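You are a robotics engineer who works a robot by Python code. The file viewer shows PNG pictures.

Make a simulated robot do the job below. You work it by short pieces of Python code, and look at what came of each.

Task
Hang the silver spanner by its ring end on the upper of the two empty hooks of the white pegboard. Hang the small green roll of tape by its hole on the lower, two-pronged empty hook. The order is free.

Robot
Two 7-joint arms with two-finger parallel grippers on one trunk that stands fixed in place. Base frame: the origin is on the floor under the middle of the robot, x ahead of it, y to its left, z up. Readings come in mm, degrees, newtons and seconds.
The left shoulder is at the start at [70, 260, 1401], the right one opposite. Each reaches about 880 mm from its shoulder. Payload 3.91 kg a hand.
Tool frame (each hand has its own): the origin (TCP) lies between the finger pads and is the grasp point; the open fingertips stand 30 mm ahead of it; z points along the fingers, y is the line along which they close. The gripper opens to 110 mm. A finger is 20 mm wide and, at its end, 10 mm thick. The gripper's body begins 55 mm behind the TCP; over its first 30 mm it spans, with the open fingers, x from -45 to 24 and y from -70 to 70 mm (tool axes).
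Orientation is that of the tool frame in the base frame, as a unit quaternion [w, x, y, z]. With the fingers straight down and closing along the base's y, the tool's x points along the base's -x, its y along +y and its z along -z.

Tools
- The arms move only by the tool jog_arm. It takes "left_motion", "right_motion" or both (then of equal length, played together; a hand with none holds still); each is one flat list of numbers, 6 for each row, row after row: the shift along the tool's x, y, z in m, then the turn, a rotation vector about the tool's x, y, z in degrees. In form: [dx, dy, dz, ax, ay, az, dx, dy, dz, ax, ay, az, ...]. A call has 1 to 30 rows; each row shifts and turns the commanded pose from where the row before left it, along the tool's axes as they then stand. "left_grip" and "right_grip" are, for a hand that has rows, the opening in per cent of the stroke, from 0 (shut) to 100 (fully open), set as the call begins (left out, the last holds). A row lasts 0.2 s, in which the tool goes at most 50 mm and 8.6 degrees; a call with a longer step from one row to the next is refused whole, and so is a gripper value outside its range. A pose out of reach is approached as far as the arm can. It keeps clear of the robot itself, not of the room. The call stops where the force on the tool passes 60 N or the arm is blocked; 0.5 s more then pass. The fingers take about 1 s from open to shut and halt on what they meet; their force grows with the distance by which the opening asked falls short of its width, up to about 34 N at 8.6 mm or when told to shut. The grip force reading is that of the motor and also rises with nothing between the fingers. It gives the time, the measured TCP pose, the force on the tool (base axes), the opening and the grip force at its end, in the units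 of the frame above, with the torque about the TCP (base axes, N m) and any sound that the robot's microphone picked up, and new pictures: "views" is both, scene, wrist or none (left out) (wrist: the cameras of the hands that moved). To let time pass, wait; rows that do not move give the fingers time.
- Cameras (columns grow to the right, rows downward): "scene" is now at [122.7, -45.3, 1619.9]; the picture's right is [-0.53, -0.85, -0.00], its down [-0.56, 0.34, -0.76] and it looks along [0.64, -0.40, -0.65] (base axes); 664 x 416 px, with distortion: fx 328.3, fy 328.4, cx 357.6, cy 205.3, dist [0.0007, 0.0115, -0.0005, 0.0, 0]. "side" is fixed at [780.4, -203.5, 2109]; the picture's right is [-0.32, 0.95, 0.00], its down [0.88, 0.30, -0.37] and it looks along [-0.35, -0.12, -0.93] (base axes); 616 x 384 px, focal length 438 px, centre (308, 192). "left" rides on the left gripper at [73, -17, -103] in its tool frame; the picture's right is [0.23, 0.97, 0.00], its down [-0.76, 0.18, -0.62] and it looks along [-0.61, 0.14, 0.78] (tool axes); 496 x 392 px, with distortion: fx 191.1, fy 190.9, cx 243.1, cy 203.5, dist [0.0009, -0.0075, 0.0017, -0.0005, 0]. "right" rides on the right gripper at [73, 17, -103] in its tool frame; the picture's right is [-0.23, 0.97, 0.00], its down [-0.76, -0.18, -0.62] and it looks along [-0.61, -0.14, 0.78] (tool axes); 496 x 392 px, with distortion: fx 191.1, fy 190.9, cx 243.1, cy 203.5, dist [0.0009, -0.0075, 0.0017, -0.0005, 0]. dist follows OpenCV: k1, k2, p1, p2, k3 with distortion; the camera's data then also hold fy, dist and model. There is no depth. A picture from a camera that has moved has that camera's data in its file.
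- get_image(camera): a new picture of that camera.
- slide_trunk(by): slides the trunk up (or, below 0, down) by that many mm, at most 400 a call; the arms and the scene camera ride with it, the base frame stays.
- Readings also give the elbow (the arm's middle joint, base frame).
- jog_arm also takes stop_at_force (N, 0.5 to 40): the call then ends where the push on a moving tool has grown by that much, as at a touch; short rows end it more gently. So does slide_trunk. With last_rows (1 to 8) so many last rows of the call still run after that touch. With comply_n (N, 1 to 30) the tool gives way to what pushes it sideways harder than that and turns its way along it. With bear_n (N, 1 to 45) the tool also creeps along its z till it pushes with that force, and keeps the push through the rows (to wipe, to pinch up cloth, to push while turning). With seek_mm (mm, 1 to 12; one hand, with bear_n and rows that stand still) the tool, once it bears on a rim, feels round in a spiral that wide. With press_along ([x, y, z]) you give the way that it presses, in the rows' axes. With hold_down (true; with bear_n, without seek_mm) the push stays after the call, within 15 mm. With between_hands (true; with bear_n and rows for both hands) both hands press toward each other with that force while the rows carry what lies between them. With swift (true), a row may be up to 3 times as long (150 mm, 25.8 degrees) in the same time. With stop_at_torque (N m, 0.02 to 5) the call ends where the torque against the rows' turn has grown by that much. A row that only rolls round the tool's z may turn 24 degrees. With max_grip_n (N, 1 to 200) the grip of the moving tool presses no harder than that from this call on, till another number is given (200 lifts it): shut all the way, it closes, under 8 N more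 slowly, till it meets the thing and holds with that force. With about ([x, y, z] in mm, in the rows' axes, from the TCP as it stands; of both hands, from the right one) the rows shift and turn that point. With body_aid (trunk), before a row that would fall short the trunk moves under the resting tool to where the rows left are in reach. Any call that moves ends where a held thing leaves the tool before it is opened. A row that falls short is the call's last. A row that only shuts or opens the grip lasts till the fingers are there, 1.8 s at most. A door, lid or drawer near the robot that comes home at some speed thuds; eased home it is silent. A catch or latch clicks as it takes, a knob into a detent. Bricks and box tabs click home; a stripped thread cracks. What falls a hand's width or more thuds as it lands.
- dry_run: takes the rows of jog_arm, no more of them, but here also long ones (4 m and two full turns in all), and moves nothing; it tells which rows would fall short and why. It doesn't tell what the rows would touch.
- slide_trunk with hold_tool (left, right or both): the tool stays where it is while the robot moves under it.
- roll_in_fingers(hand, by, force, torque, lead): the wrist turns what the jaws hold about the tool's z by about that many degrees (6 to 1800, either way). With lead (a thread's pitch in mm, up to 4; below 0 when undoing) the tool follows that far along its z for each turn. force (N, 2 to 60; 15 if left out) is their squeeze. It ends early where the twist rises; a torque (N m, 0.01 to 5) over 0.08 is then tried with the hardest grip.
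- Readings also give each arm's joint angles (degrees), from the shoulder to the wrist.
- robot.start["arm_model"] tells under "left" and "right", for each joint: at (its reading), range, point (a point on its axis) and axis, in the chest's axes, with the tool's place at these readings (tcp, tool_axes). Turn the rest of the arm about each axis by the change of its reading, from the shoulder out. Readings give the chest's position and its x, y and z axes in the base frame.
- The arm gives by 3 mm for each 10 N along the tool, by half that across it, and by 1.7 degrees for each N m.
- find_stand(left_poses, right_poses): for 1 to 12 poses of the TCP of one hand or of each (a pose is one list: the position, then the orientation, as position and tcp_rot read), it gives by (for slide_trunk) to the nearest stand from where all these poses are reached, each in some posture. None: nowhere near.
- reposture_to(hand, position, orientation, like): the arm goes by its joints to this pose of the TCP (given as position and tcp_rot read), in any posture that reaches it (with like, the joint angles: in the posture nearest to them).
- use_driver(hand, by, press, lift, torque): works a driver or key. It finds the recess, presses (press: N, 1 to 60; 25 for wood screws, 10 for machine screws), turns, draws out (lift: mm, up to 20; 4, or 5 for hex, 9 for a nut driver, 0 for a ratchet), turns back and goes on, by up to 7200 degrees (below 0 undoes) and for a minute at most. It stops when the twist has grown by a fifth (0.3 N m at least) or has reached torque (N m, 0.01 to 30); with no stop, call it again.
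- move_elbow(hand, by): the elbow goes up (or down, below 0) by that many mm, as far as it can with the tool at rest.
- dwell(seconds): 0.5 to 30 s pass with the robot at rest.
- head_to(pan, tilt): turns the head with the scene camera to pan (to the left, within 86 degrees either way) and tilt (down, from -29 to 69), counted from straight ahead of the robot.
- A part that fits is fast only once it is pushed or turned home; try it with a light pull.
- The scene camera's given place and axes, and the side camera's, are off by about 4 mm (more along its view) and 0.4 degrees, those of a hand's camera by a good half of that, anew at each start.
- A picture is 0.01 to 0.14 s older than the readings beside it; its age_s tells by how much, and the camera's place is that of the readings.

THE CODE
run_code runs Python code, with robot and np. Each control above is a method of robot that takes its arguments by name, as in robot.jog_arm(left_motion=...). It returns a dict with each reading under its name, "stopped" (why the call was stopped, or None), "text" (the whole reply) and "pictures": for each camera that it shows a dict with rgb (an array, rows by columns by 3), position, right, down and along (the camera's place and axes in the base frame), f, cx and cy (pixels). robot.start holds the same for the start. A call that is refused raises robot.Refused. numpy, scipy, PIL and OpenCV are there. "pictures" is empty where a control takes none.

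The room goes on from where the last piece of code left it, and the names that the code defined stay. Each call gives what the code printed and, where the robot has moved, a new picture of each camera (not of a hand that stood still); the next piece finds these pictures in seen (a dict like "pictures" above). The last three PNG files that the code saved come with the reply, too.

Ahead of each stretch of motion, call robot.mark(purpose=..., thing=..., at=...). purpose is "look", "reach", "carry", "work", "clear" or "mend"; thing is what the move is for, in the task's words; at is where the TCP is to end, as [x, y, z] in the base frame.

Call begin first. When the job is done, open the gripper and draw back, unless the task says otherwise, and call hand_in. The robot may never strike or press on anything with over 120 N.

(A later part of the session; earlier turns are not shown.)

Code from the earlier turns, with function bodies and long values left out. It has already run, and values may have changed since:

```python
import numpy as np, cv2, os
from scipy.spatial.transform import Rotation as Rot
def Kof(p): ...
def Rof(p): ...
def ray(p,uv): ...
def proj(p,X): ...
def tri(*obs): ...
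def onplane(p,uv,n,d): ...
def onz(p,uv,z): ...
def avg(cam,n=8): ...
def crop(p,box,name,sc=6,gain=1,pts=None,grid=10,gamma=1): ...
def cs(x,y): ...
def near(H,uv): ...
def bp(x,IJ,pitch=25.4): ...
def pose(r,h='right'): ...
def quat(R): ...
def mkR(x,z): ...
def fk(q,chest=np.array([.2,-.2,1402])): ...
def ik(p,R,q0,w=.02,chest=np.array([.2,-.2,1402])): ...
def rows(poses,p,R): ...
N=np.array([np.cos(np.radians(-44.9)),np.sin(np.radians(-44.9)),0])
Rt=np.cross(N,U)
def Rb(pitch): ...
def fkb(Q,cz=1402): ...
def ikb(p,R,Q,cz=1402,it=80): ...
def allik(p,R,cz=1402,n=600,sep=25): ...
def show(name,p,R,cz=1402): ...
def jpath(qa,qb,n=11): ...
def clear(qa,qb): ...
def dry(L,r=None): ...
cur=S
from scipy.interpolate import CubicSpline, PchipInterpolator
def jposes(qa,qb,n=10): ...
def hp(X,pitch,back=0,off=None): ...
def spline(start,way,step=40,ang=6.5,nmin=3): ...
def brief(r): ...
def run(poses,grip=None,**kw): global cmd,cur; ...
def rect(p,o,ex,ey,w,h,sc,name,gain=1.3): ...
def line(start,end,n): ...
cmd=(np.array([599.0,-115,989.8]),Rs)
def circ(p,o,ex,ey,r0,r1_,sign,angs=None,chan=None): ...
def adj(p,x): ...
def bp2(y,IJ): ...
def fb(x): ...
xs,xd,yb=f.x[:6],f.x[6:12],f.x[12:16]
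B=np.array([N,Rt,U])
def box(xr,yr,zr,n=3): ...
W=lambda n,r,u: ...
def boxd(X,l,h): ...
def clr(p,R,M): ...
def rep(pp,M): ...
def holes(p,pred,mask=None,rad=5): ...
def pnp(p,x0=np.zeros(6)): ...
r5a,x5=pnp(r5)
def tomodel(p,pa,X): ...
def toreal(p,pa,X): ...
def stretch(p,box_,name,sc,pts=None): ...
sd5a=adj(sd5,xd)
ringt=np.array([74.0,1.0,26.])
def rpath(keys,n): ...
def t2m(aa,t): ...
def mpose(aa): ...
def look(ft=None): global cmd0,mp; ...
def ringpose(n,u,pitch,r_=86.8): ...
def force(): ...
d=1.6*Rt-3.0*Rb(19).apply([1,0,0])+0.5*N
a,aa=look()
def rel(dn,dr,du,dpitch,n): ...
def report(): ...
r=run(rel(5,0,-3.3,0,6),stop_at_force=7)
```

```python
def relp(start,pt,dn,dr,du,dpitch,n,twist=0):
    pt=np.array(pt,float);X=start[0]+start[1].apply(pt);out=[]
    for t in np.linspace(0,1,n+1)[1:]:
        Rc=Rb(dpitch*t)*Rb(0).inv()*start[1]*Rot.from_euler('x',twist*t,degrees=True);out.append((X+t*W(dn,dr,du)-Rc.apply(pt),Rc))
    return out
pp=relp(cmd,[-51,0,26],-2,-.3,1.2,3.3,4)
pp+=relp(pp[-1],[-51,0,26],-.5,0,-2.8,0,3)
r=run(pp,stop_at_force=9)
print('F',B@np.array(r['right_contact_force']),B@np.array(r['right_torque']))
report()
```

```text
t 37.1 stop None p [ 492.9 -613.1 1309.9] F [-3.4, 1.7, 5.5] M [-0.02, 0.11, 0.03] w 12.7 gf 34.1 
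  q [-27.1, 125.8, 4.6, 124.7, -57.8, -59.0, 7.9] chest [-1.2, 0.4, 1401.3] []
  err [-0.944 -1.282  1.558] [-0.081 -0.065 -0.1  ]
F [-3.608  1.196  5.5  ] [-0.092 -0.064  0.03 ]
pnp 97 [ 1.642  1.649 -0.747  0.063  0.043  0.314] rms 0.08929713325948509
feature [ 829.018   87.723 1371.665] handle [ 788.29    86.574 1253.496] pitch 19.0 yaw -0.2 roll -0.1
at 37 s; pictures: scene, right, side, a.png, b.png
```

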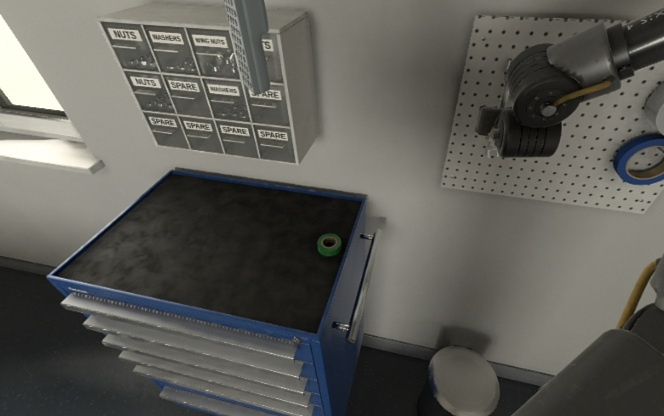

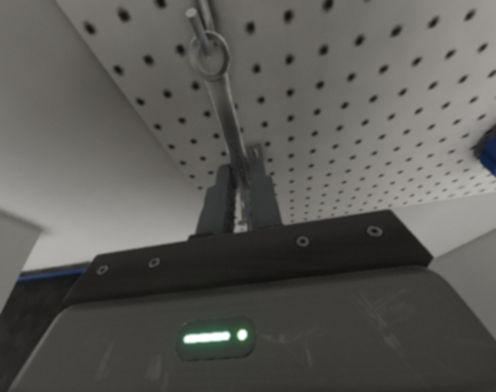

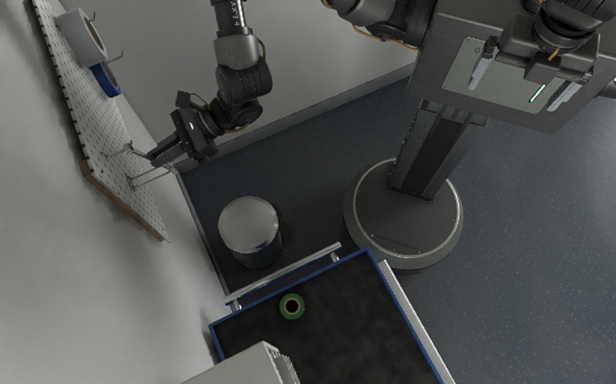

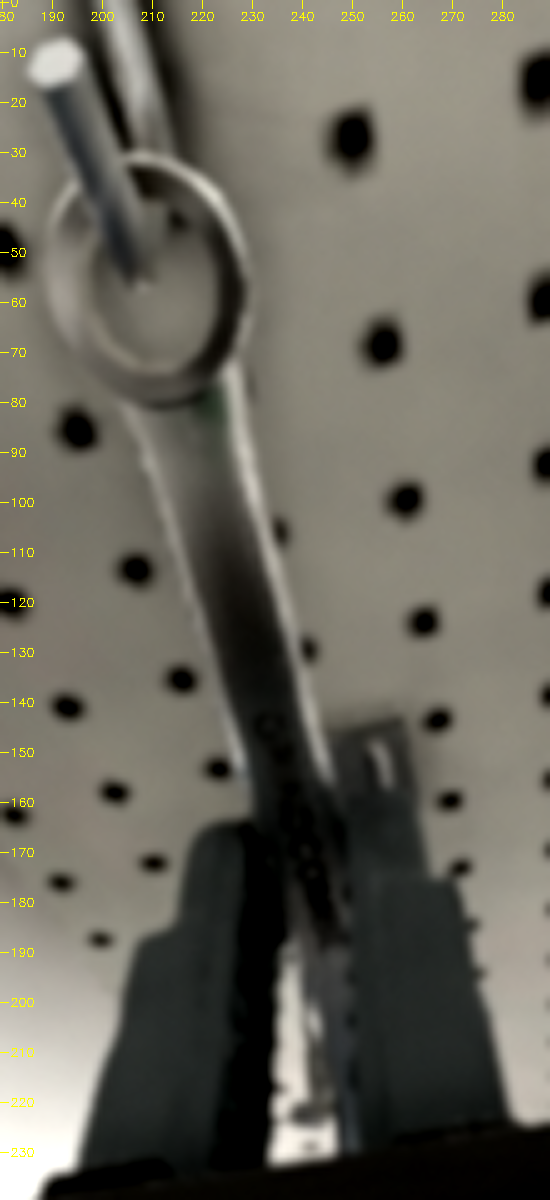

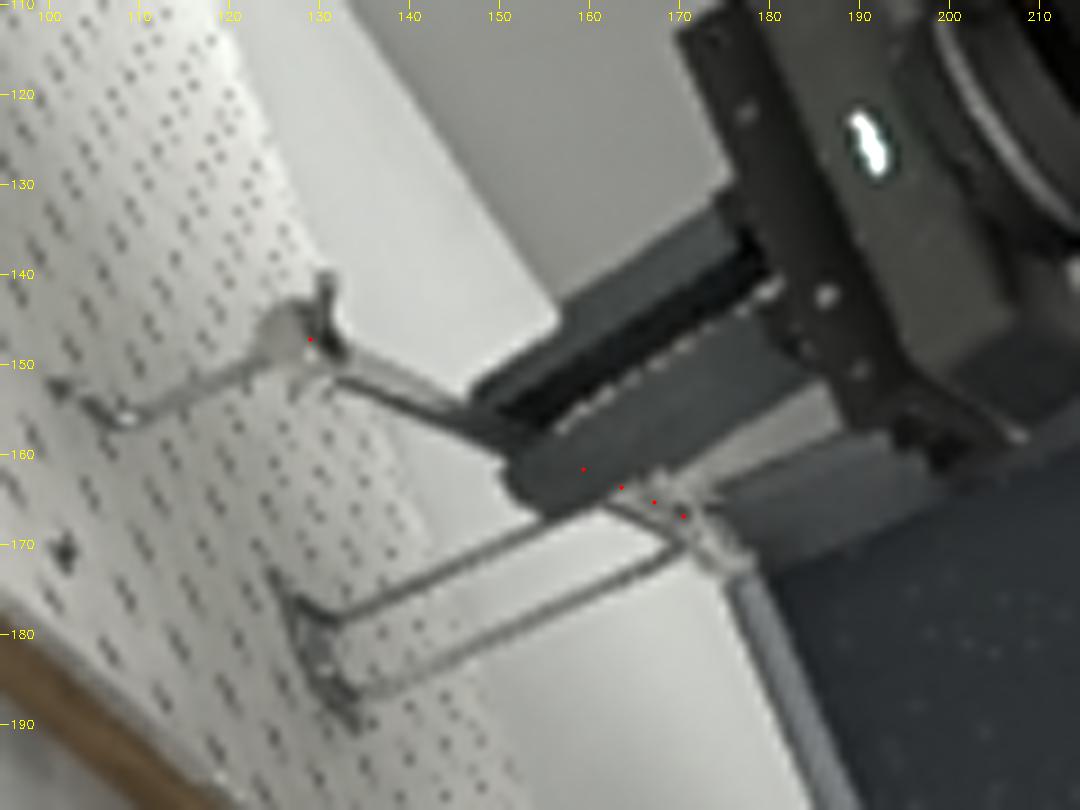

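```python
pp=relp(cmd,ringt,1.5,0,0.3,-8,12)
r=run(pp,stop_at_force=14)
print('F',B@np.array(r['right_contact_force']),B@np.array(r['right_torque']))
report()
```

```text
t 39.6 stop stopped in row 10 (right hand): the force on the tool changed by as much as was asked; the commanded pose now lies on the row's line, as far along as the tool got p [ 493.8 -613.2 1308.5] F [-6.1, 6.9, 1.2] M [-0.01, 0.13, 0.03] w 12.7 gf 33.8 
  q [-32.1, 126.6, 5.4, 124.9, -60.8, -67.0, 14.1] chest [-1.8, 2.1, 1401.0] []
  err [-7.489  6.037  6.066] [1.888 1.788 0.035]
F [-9.191 -0.582  1.2  ] [-0.099 -0.085  0.03 ]
pnp 100 [ 3.905  0.916 -1.267  0.063  0.062  0.328] rms 0.08756693482034732
feature [ 823.619   87.843 1373.252] handle [ 794.009   86.632 1251.809] pitch 13.7 yaw -0.3 roll -0.2
at 40 s; pictures: scene, right, side, a.png, b.png
```

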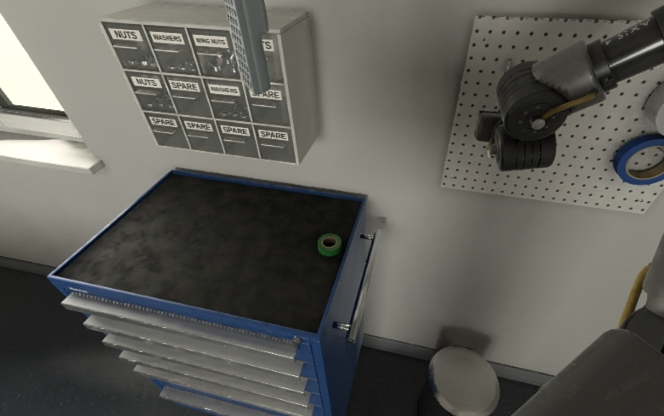

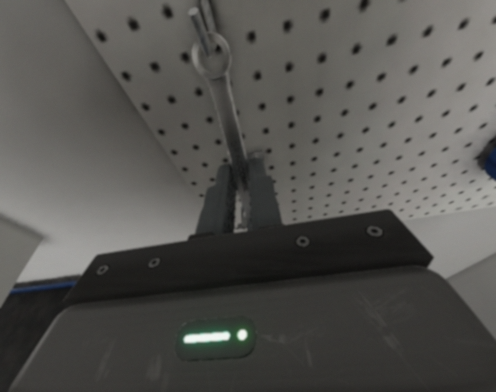

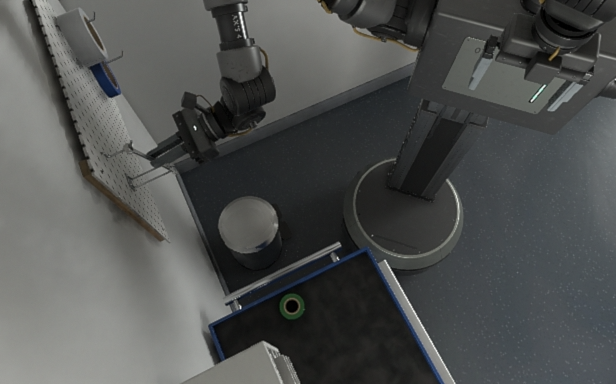

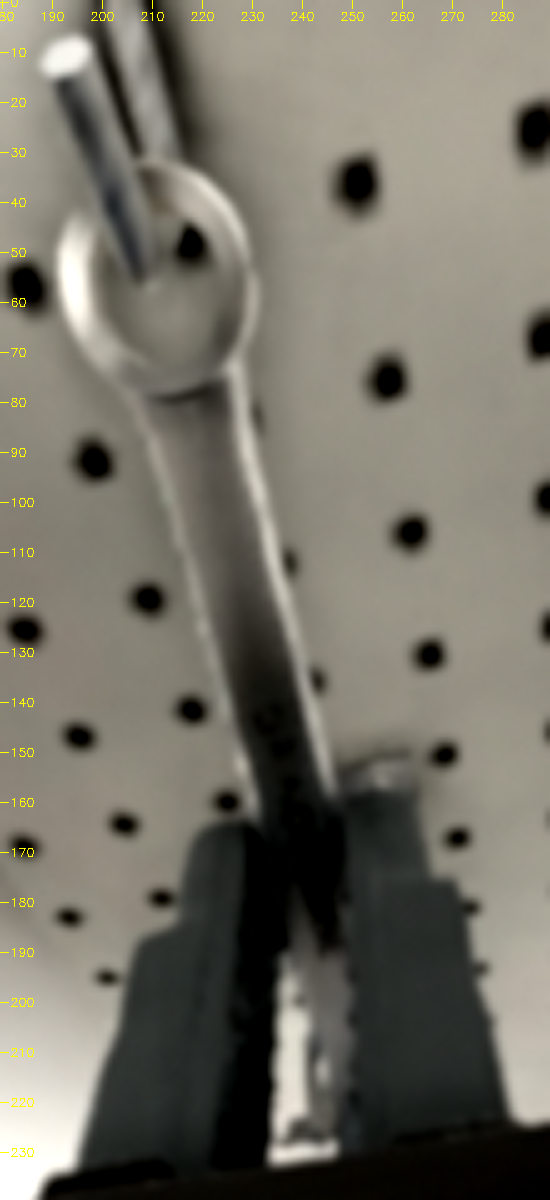

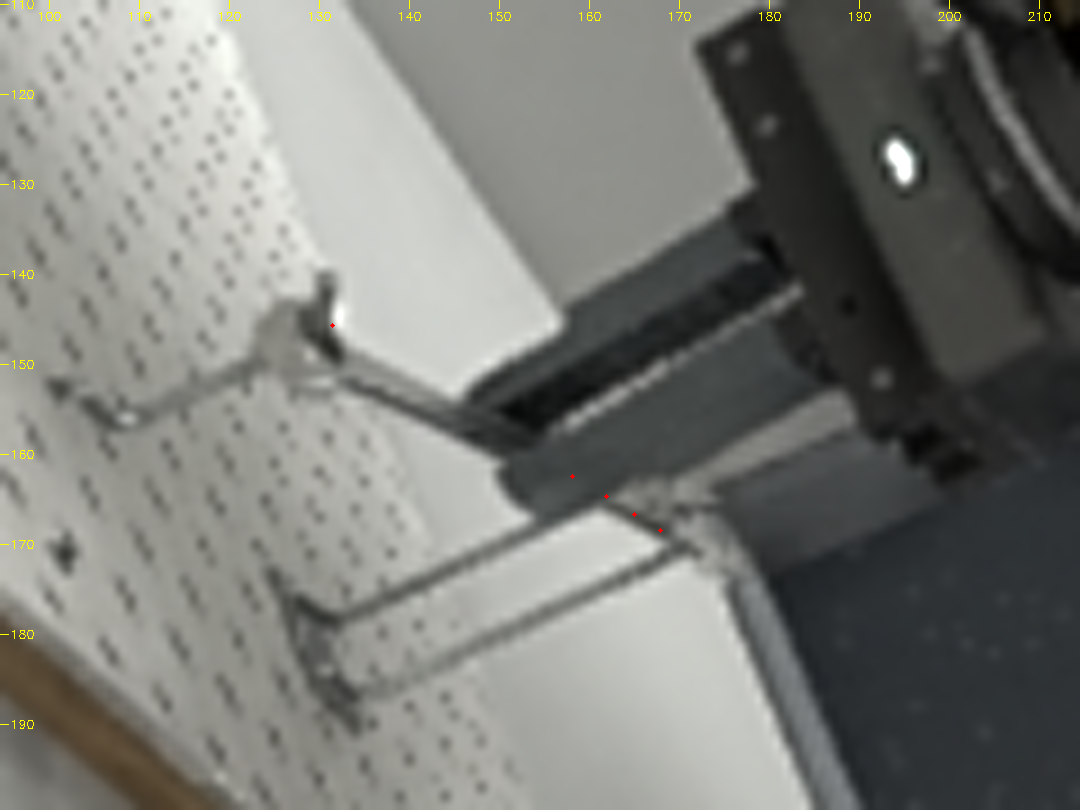

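```python
def about(start,pt,axis,ang,n,shift=np.zeros(3)):
    pt=np.array(pt,float);axis=np.array(axis,float)/np.linalg.norm(axis);X=start[0]+start[1].apply(pt);out=[]
    for t in np.linspace(0,1,n+1)[1:]:
        Rc=start[1]*Rot.from_rotvec(axis*np.radians(ang*t));out.append((X+t*shift-Rc.apply(pt),Rc))
    return out
pp=about(cmd,[0,0,25.5],[125,.8,6.5],20,10)
d=dry(pp)['text'];print(d)
if d.startswith('every'):
    robot.mark(purpose='work',thing='silver spanner',at=pp[-1][0].tolist())
    r=run(pp,stop_at_force=13)
    print('F',B@np.array(r['right_contact_force']),B@np.array(r['right_torque']))
    report()
```

```text
every row is in reach
t 41.9 stop None p [ 490.4 -622.6 1307.8] F [-3.3, 5.2, 2.8] M [0.1, -0.14, -0.03] w 12.3 gf 34.2 
  q [0.3, 113.5, -40.1, 123.4, 26.8, -47.8, -69.5] chest [-1.1, -0.1, 1401.1] []
  err [ 1.693 -2.192 -0.132] [-0.332 -0.672 -0.276]
F [-6.008 -1.354  2.8  ] [ 0.17   0.029 -0.03 ]
pnp 63 [ 2.02   2.132 -1.001  0.01   0.09   0.277] rms 0.08863410298043069
feature [ 825.103   89.072 1372.887] handle [ 796.536   84.758 1251.28 ] pitch 12.5 yaw -18.9 roll -5.9
at 42 s; pictures: scene, right, side, a.png, b.png
```

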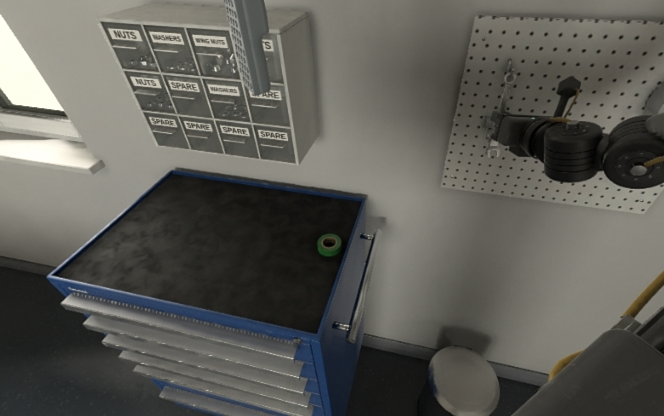

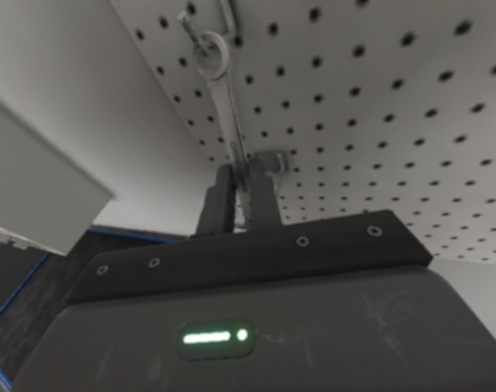

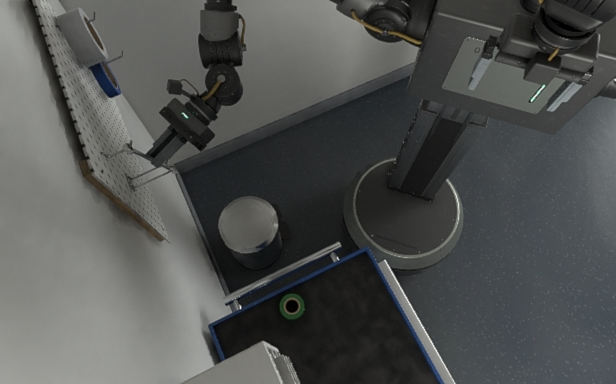

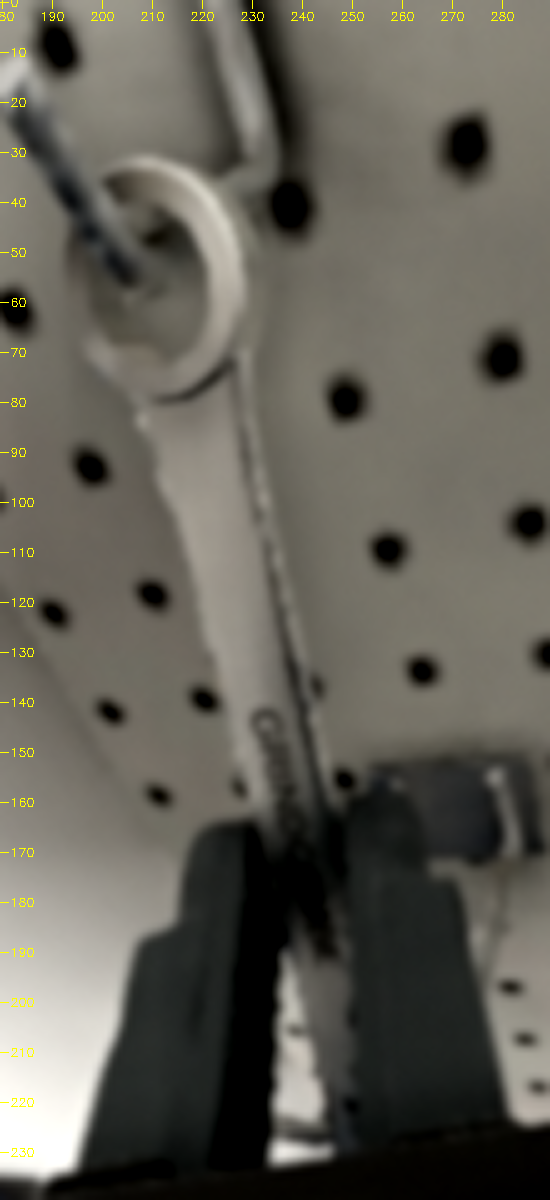

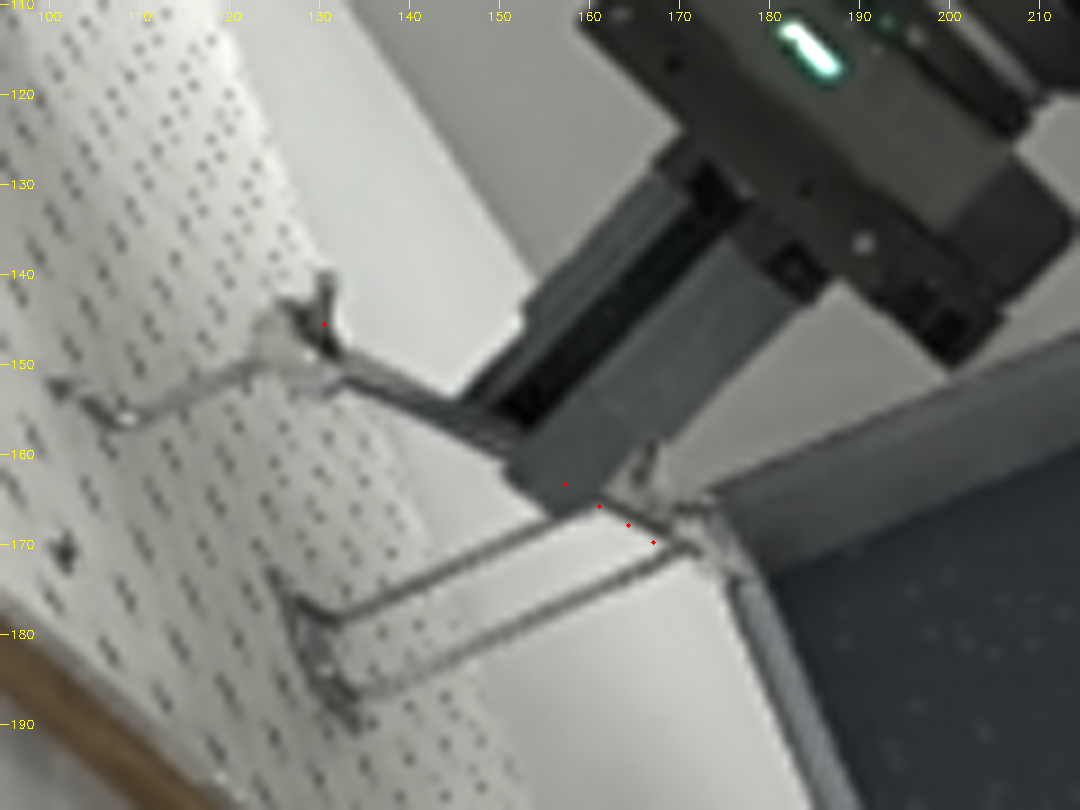

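```python
ra=avg('right',32);raa,_=pnp(ra,x5);sa=avg('scene',32);saa,_=pnp(sa,xs);da=avg('side',32);daa=adj(da,xd)
def spm(n,u,pitch,r_=86.8):
    Rm=Rb(pitch);o=W(n,r_,u);a=np.radians(np.arange(0,360,30))
    L=np.r_[np.c_[10.65*np.cos(a),10.65*np.sin(a),0*a-4],[[-d,s*w/2,-1] for d,w in[(20,13),(50,13),(100,14.5),(120,16),(130,19),(148,31)] for s in(-1,1)],[[-144,0,-3]]]
    return o+Rm.apply(L)
X=np.r_[spm(828,1372.5,17),[W(783,r_,1267.5) for r_ in(75.8,97.8)],[W(790.5,r_,1251) for r_ in(75.8,97.8)]]
stretch(sa,(475,55,530,165),'a.png',11,pts=proj(saa,X))
stretch(ra,(175,0,300,240),'b.png',5,pts=proj(raa,X))
stretch(da,(115,130,190,185),'c.png',14,pts=proj(daa,X))
```

```text
pnp 63 [ 2.021  2.131 -1.002  0.011  0.09   0.277] rms 0.0883874221767562
pnp 93 [-1.353  3.081  8.429  0.483  0.066 -0.185] rms 0.037656720511959736
at 42 s; pictures: a.png, b.png, c.png
```

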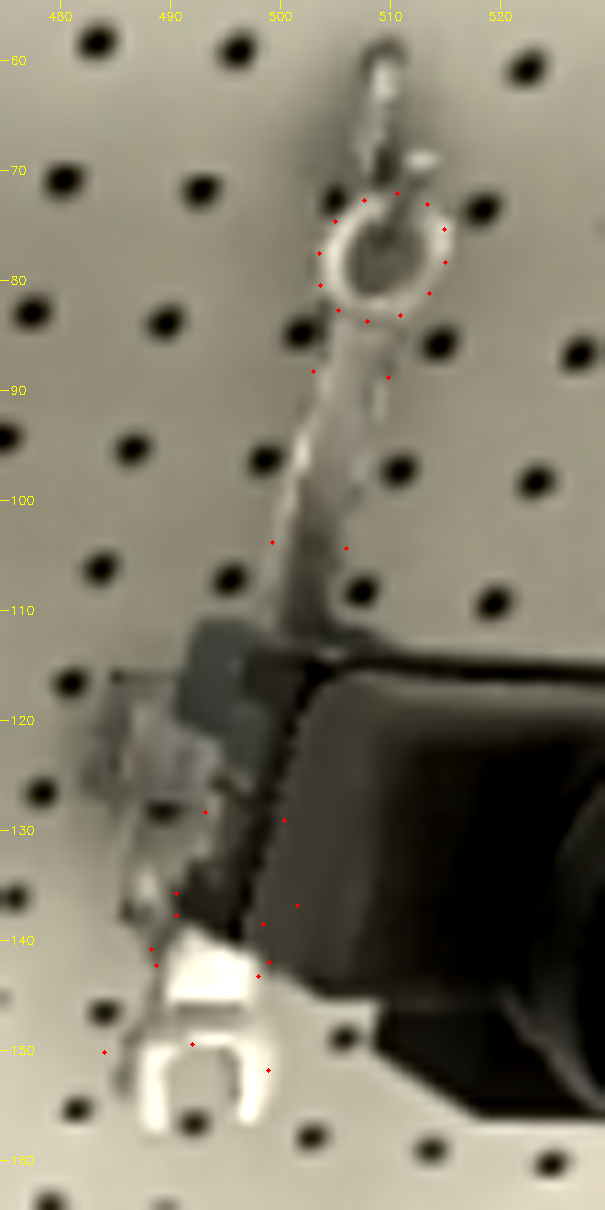

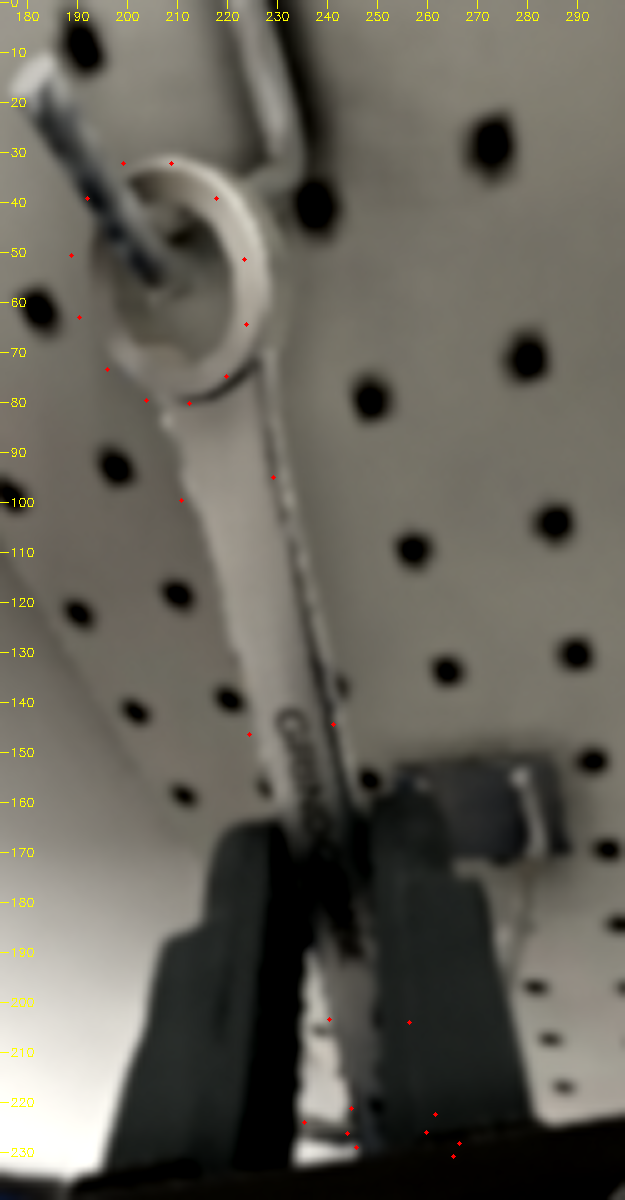

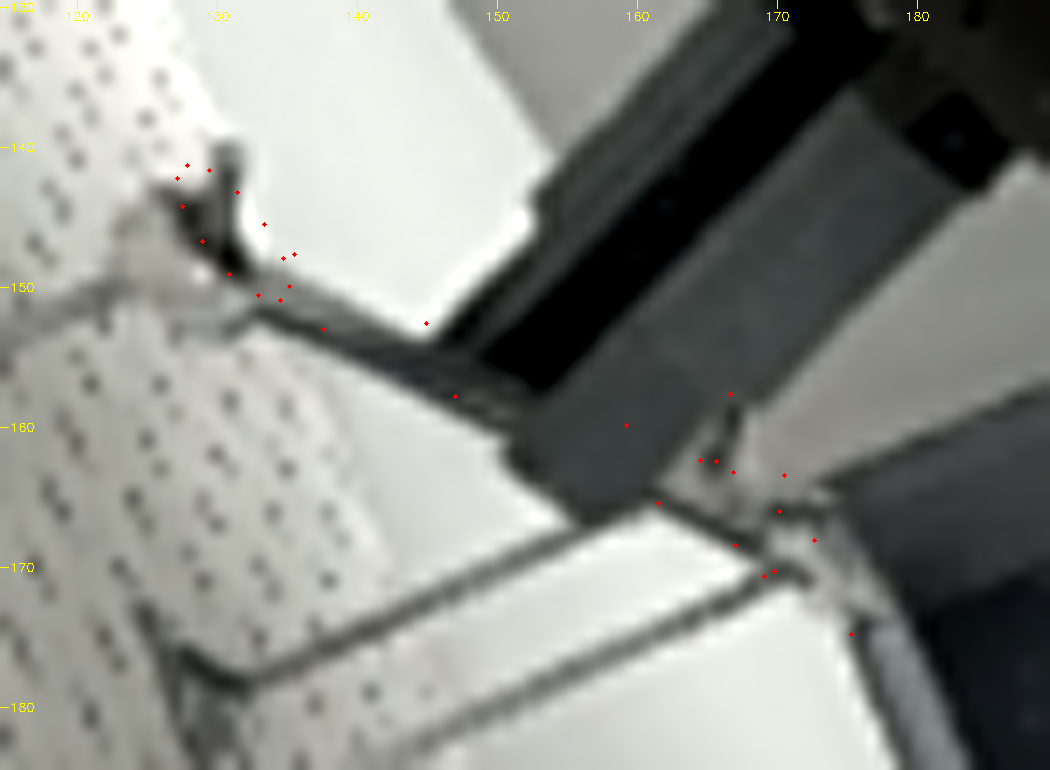

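```python
ringt=np.array([74,.6,18.]);look()
tgt=ringpose(831.5,1371.5,18.5,87.2)
pp=spline(cmd,[tgt],step=10,ang=3.5)
d=dry(pp)['text'];print(d,len(pp))
if d.startswith('every'):
    robot.mark(purpose='mend',thing='silver spanner',at=tgt[0].tolist())
    r=run([cmd]+pp,grip=28)
    print('F',B@np.array(r['right_contact_force']),B@np.array(r['right_torque']))
    report()
```

```text
pnp 63 [ 2.021  2.13  -1.003  0.011  0.09   0.277] rms 0.08876546300037194
feature [ 817.637   91.449 1374.554] handle [ 796.534   84.759 1251.28 ] pitch 12.5 yaw -18.9 roll -5.9
every row is in reach 8
t 45.0 stop None p [ 503.1 -622.3 1304.8] F [-0.5, -0.4, 0.0] M [0.0, 0.01, 0.04] w 30.4 gf 0.1 
  q [-28.6, 132.3, -3.4, 122.6, -46.2, -58.5, 7.2] chest [-0.1, 0.1, 1400.9] []
  err [ 3.615 -3.108 -4.041] [-0.255 -0.798 -0.356]
F [-0.072  0.636  0.   ] [-0.007 -0.007  0.04 ]
pnp 90 [ 2.54   0.848  0.23  -0.013  0.094  0.274] rms 0.09451123459642044
feature [ 834.057   88.166 1368.876] handle [ 801.86    87.474 1247.843] pitch 18.6 yaw 0.0 roll -0.0
at 45 s; pictures: scene, right, side, a.png, b.png
```

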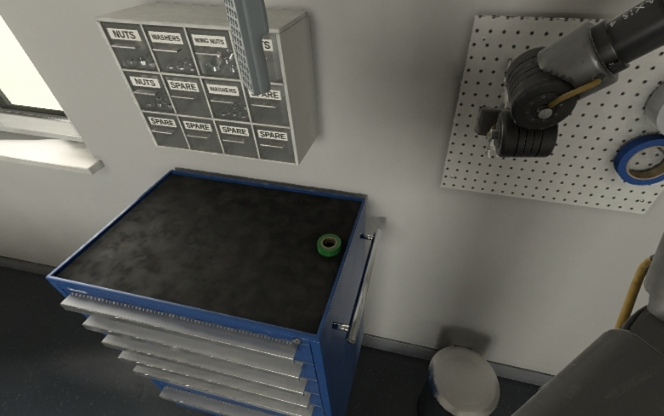

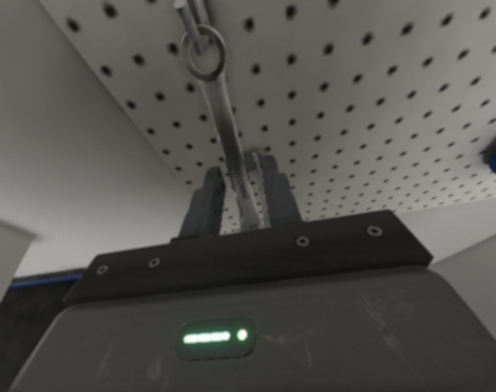

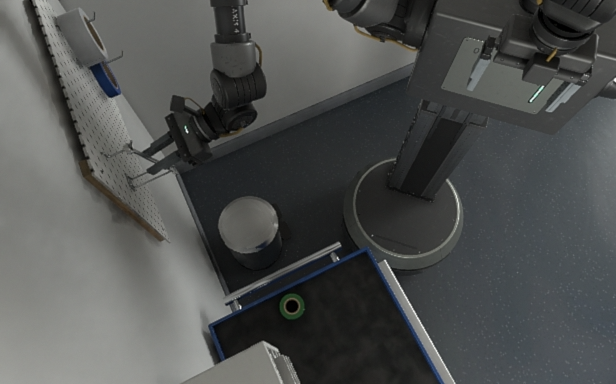

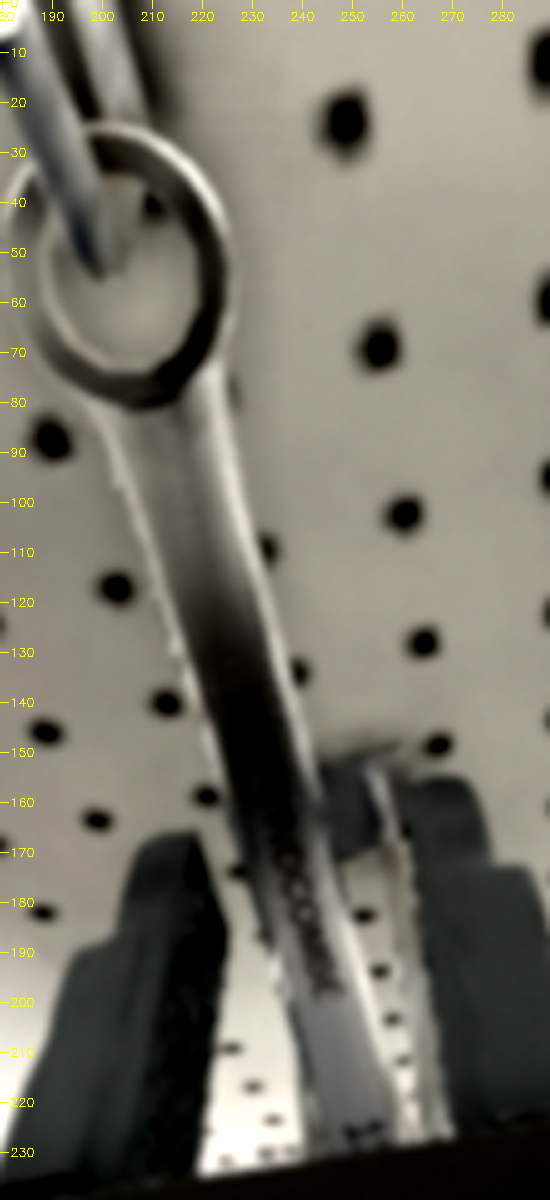

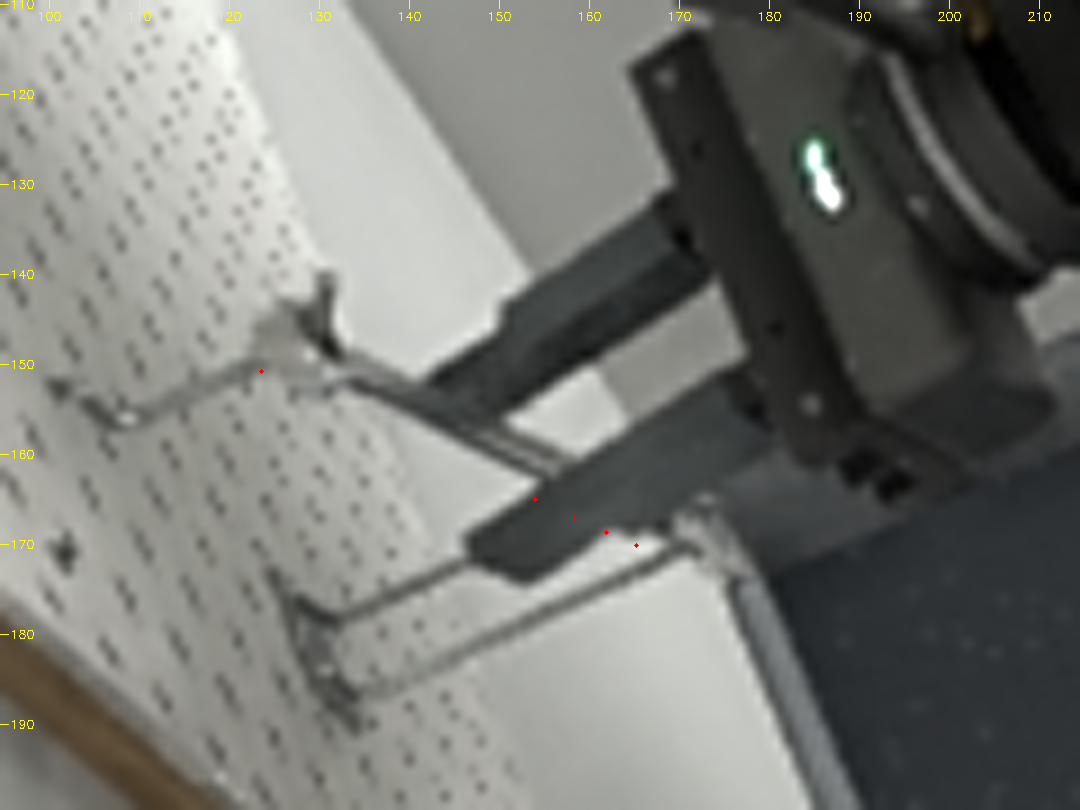

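```python
cmd=pose(cur)
ringt=np.array([75.5,0,14.5])
r=run([cmd],grip=0)
pp=relp(cmd,ringt,0,-.5,1.0,14,14)
r=run(pp,stop_at_force=30)
print('F',B@np.array(r['right_contact_force']),B@np.array(r['right_torque']))
def report():
    global ra,raa,da,sa,saa
    ra,raa=look();da=avg('side');sa=avg('scene');saa,_=pnp(sa,xs)
    a=np.radians(np.arange(0,360,30))
    L=np.r_[np.c_[10.65*np.cos(a),10.65*np.sin(a),0*a-4],[[-d,s*w/2,-1] for d,w in[(20,13),(50,13),(100,14.5),(120,16),(130,19),(148,31)] for s in(-1,1)]]
    SP=np.array([t2m(raa,ringt+l) for l in L])
    stretch(ra,(170,0,290,240),'a.png',5,pts=proj(raa,SP))
    crop(da,(95,110,215,200),'b.png',9,1.5,pts=proj(sd5a,SP))
    stretch(sa,(470,50,540,175),'c.png',9,pts=proj(saa,SP))
report()
```

```text
t 45.9 stop None p [ 501.9 -622.6 1306. ] F [1.3, 1.5, -0.4] M [0.09, -0.03, -0.05] w 12.7 gf 33.5 
  q [-29.0, 132.8, -3.2, 122.5, -46.8, -58.4, 7.9] chest [-0.1, 0.6, 1400.9] []
  err [-1.2 -0.3  1.2] [-0.419  0.377 -0.275]
t 49.1 stop None p [ 493.5 -613.4 1316.8] F [0.0, -0.4, -0.6] M [-0.01, 0.0, -0.02] w 12.6 gf 34.1 
  q [-19.3, 133.0, -3.7, 121.4, -46.9, -36.7, 1.3] chest [-0.2, 0.1, 1400.9] []
  err [ 0.728 -2.097 -0.125] [-0.249  0.366  0.212]
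F [ 0.282  0.283 -0.6  ] [-0.007  0.007 -0.02 ]
pnp 84 [ 3.179  0.472 -1.211  0.145  0.085  0.321] rms 0.09544783149197777
feature [ 833.146   86.75  1372.809] handle [ 774.792   87.716 1259.998] pitch 32.5 yaw -0.2 roll 0.4
pnp 103 [-0.931  3.188  8.234  0.479  0.095 -0.173] rms 0.043391766484190346
at 49 s; pictures: scene, right, side, a.png, b.png, c.png
```

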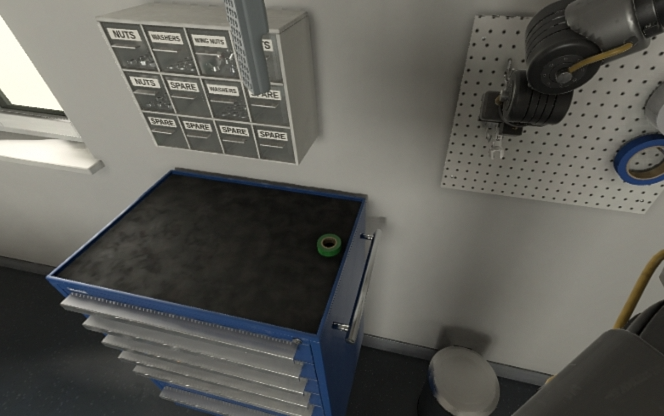

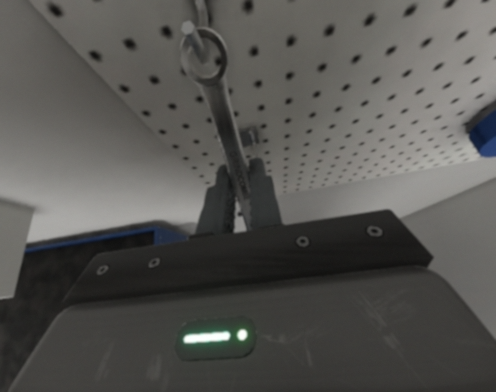

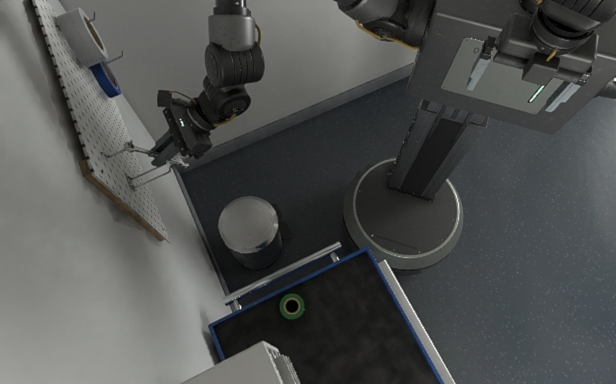

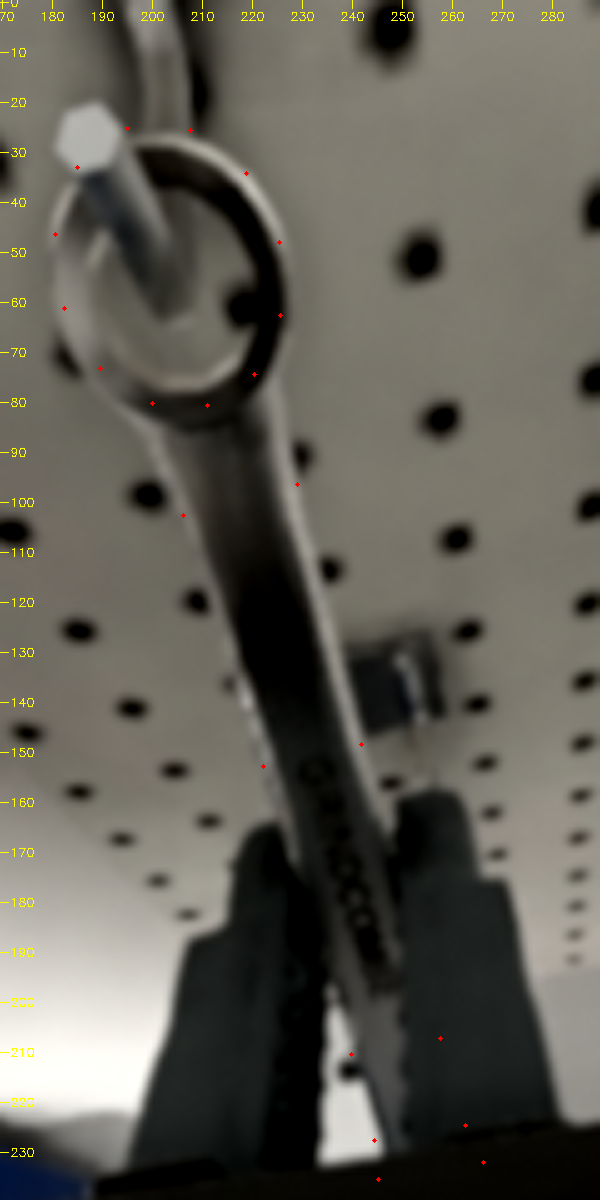

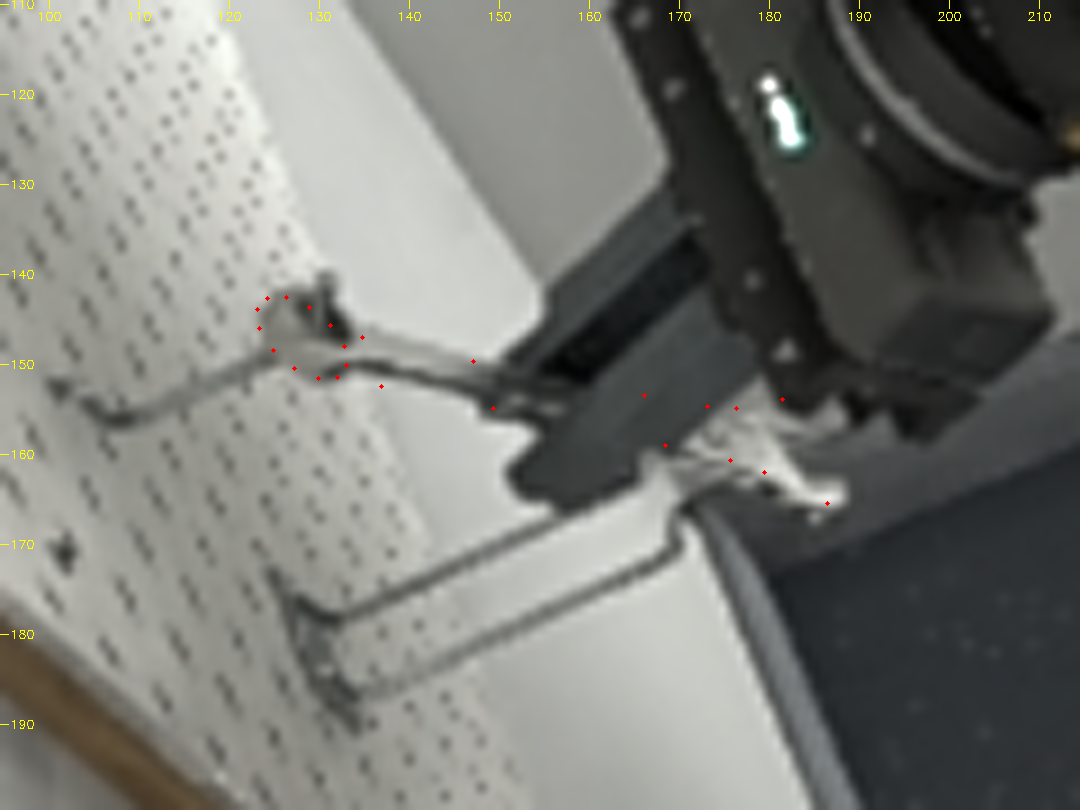

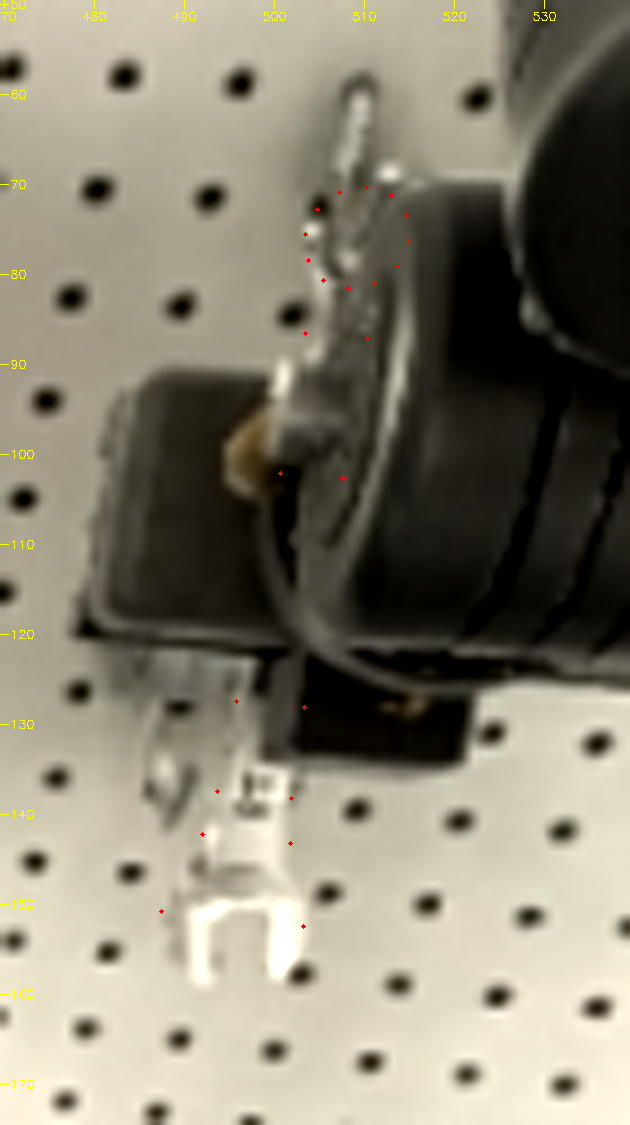

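```python
ringt=np.array([73.8,0,14.5]);look()
def ringpose(n,u,pitch,r_=86.8,roll=0):
    Rm=Rb(pitch)*Rot.from_euler('z',roll,degrees=True);Rc=cmd0[1]*mp[1].inv()*Rm
    X=cmd0[0]+cmd0[1].apply(ringt)+W(n,r_,u)-mp[0]-mp[1].apply(ringt)
    return X-Rc.apply(ringt),Rc
def rpath(keys,n):
    K=np.array(keys,float);s=np.r_[0,np.cumsum(np.linalg.norm(np.diff(K,axis=0),axis=1))]
    f=PchipInterpolator(s,K);return [ringpose(*f(t)) for t in np.linspace(0,s[-1],n+1)[1:]]
pp=rpath([(832.2,1371.4,32.5,86.8,-.4),(833,1373.3,33,86.8,9),(833.5,1373.5,30,86.8,14.5),(835,1373.2,16,86.8,14.5),(850,1371.5,4.5,86.8,12.5)],18)
d=dry(pp)['text'];print(d)
if d.startswith('every'):
    robot.mark(purpose='carry',thing='silver spanner',at=pp[-1][0].tolist())
    r=run(pp,stop_at_force=6)
    print('F',B@np.array(r['right_contact_force']),B@np.array(r['right_torque']))
    report()
```

```text
pnp 84 [ 3.178  0.472 -1.212  0.146  0.085  0.321] rms 0.09534275679575643
feature [ 832.23    86.762 1371.376] handle [ 774.79    87.716 1259.999] pitch 32.5 yaw -0.2 roll 0.4
every row is in reach
t 53.4 stop None p [ 539.  -636.5 1301.4] F [0.4, 0.6, -0.4] M [0.02, 0.02, 0.0] w 12.6 gf 34.1 
  q [-42.5, 132.9, 2.3, 114.6, -47.8, -74.4, 25.2] chest [0.2, 0.4, 1401.1] []
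  err [-0.561 -1.707  0.456] [-0.29   0.479  0.245]
F [-0.14  -0.707 -0.4  ] [ 0.    -0.028  0.   ]
pnp 53 [1.411 1.013 0.419 0.067 0.121 0.337] rms 0.07676686722108096
feature [ 849.193   86.872 1370.718] handle [ 851.059   60.035 1248.306] pitch 4.5 yaw 1.0 roll -12.3
pnp 81 [-0.837  2.974  8.452  0.486  0.085 -0.184] rms 0.04103887066259128
at 53 s; pictures: scene, right, side, a.png, b.png, c.png
```

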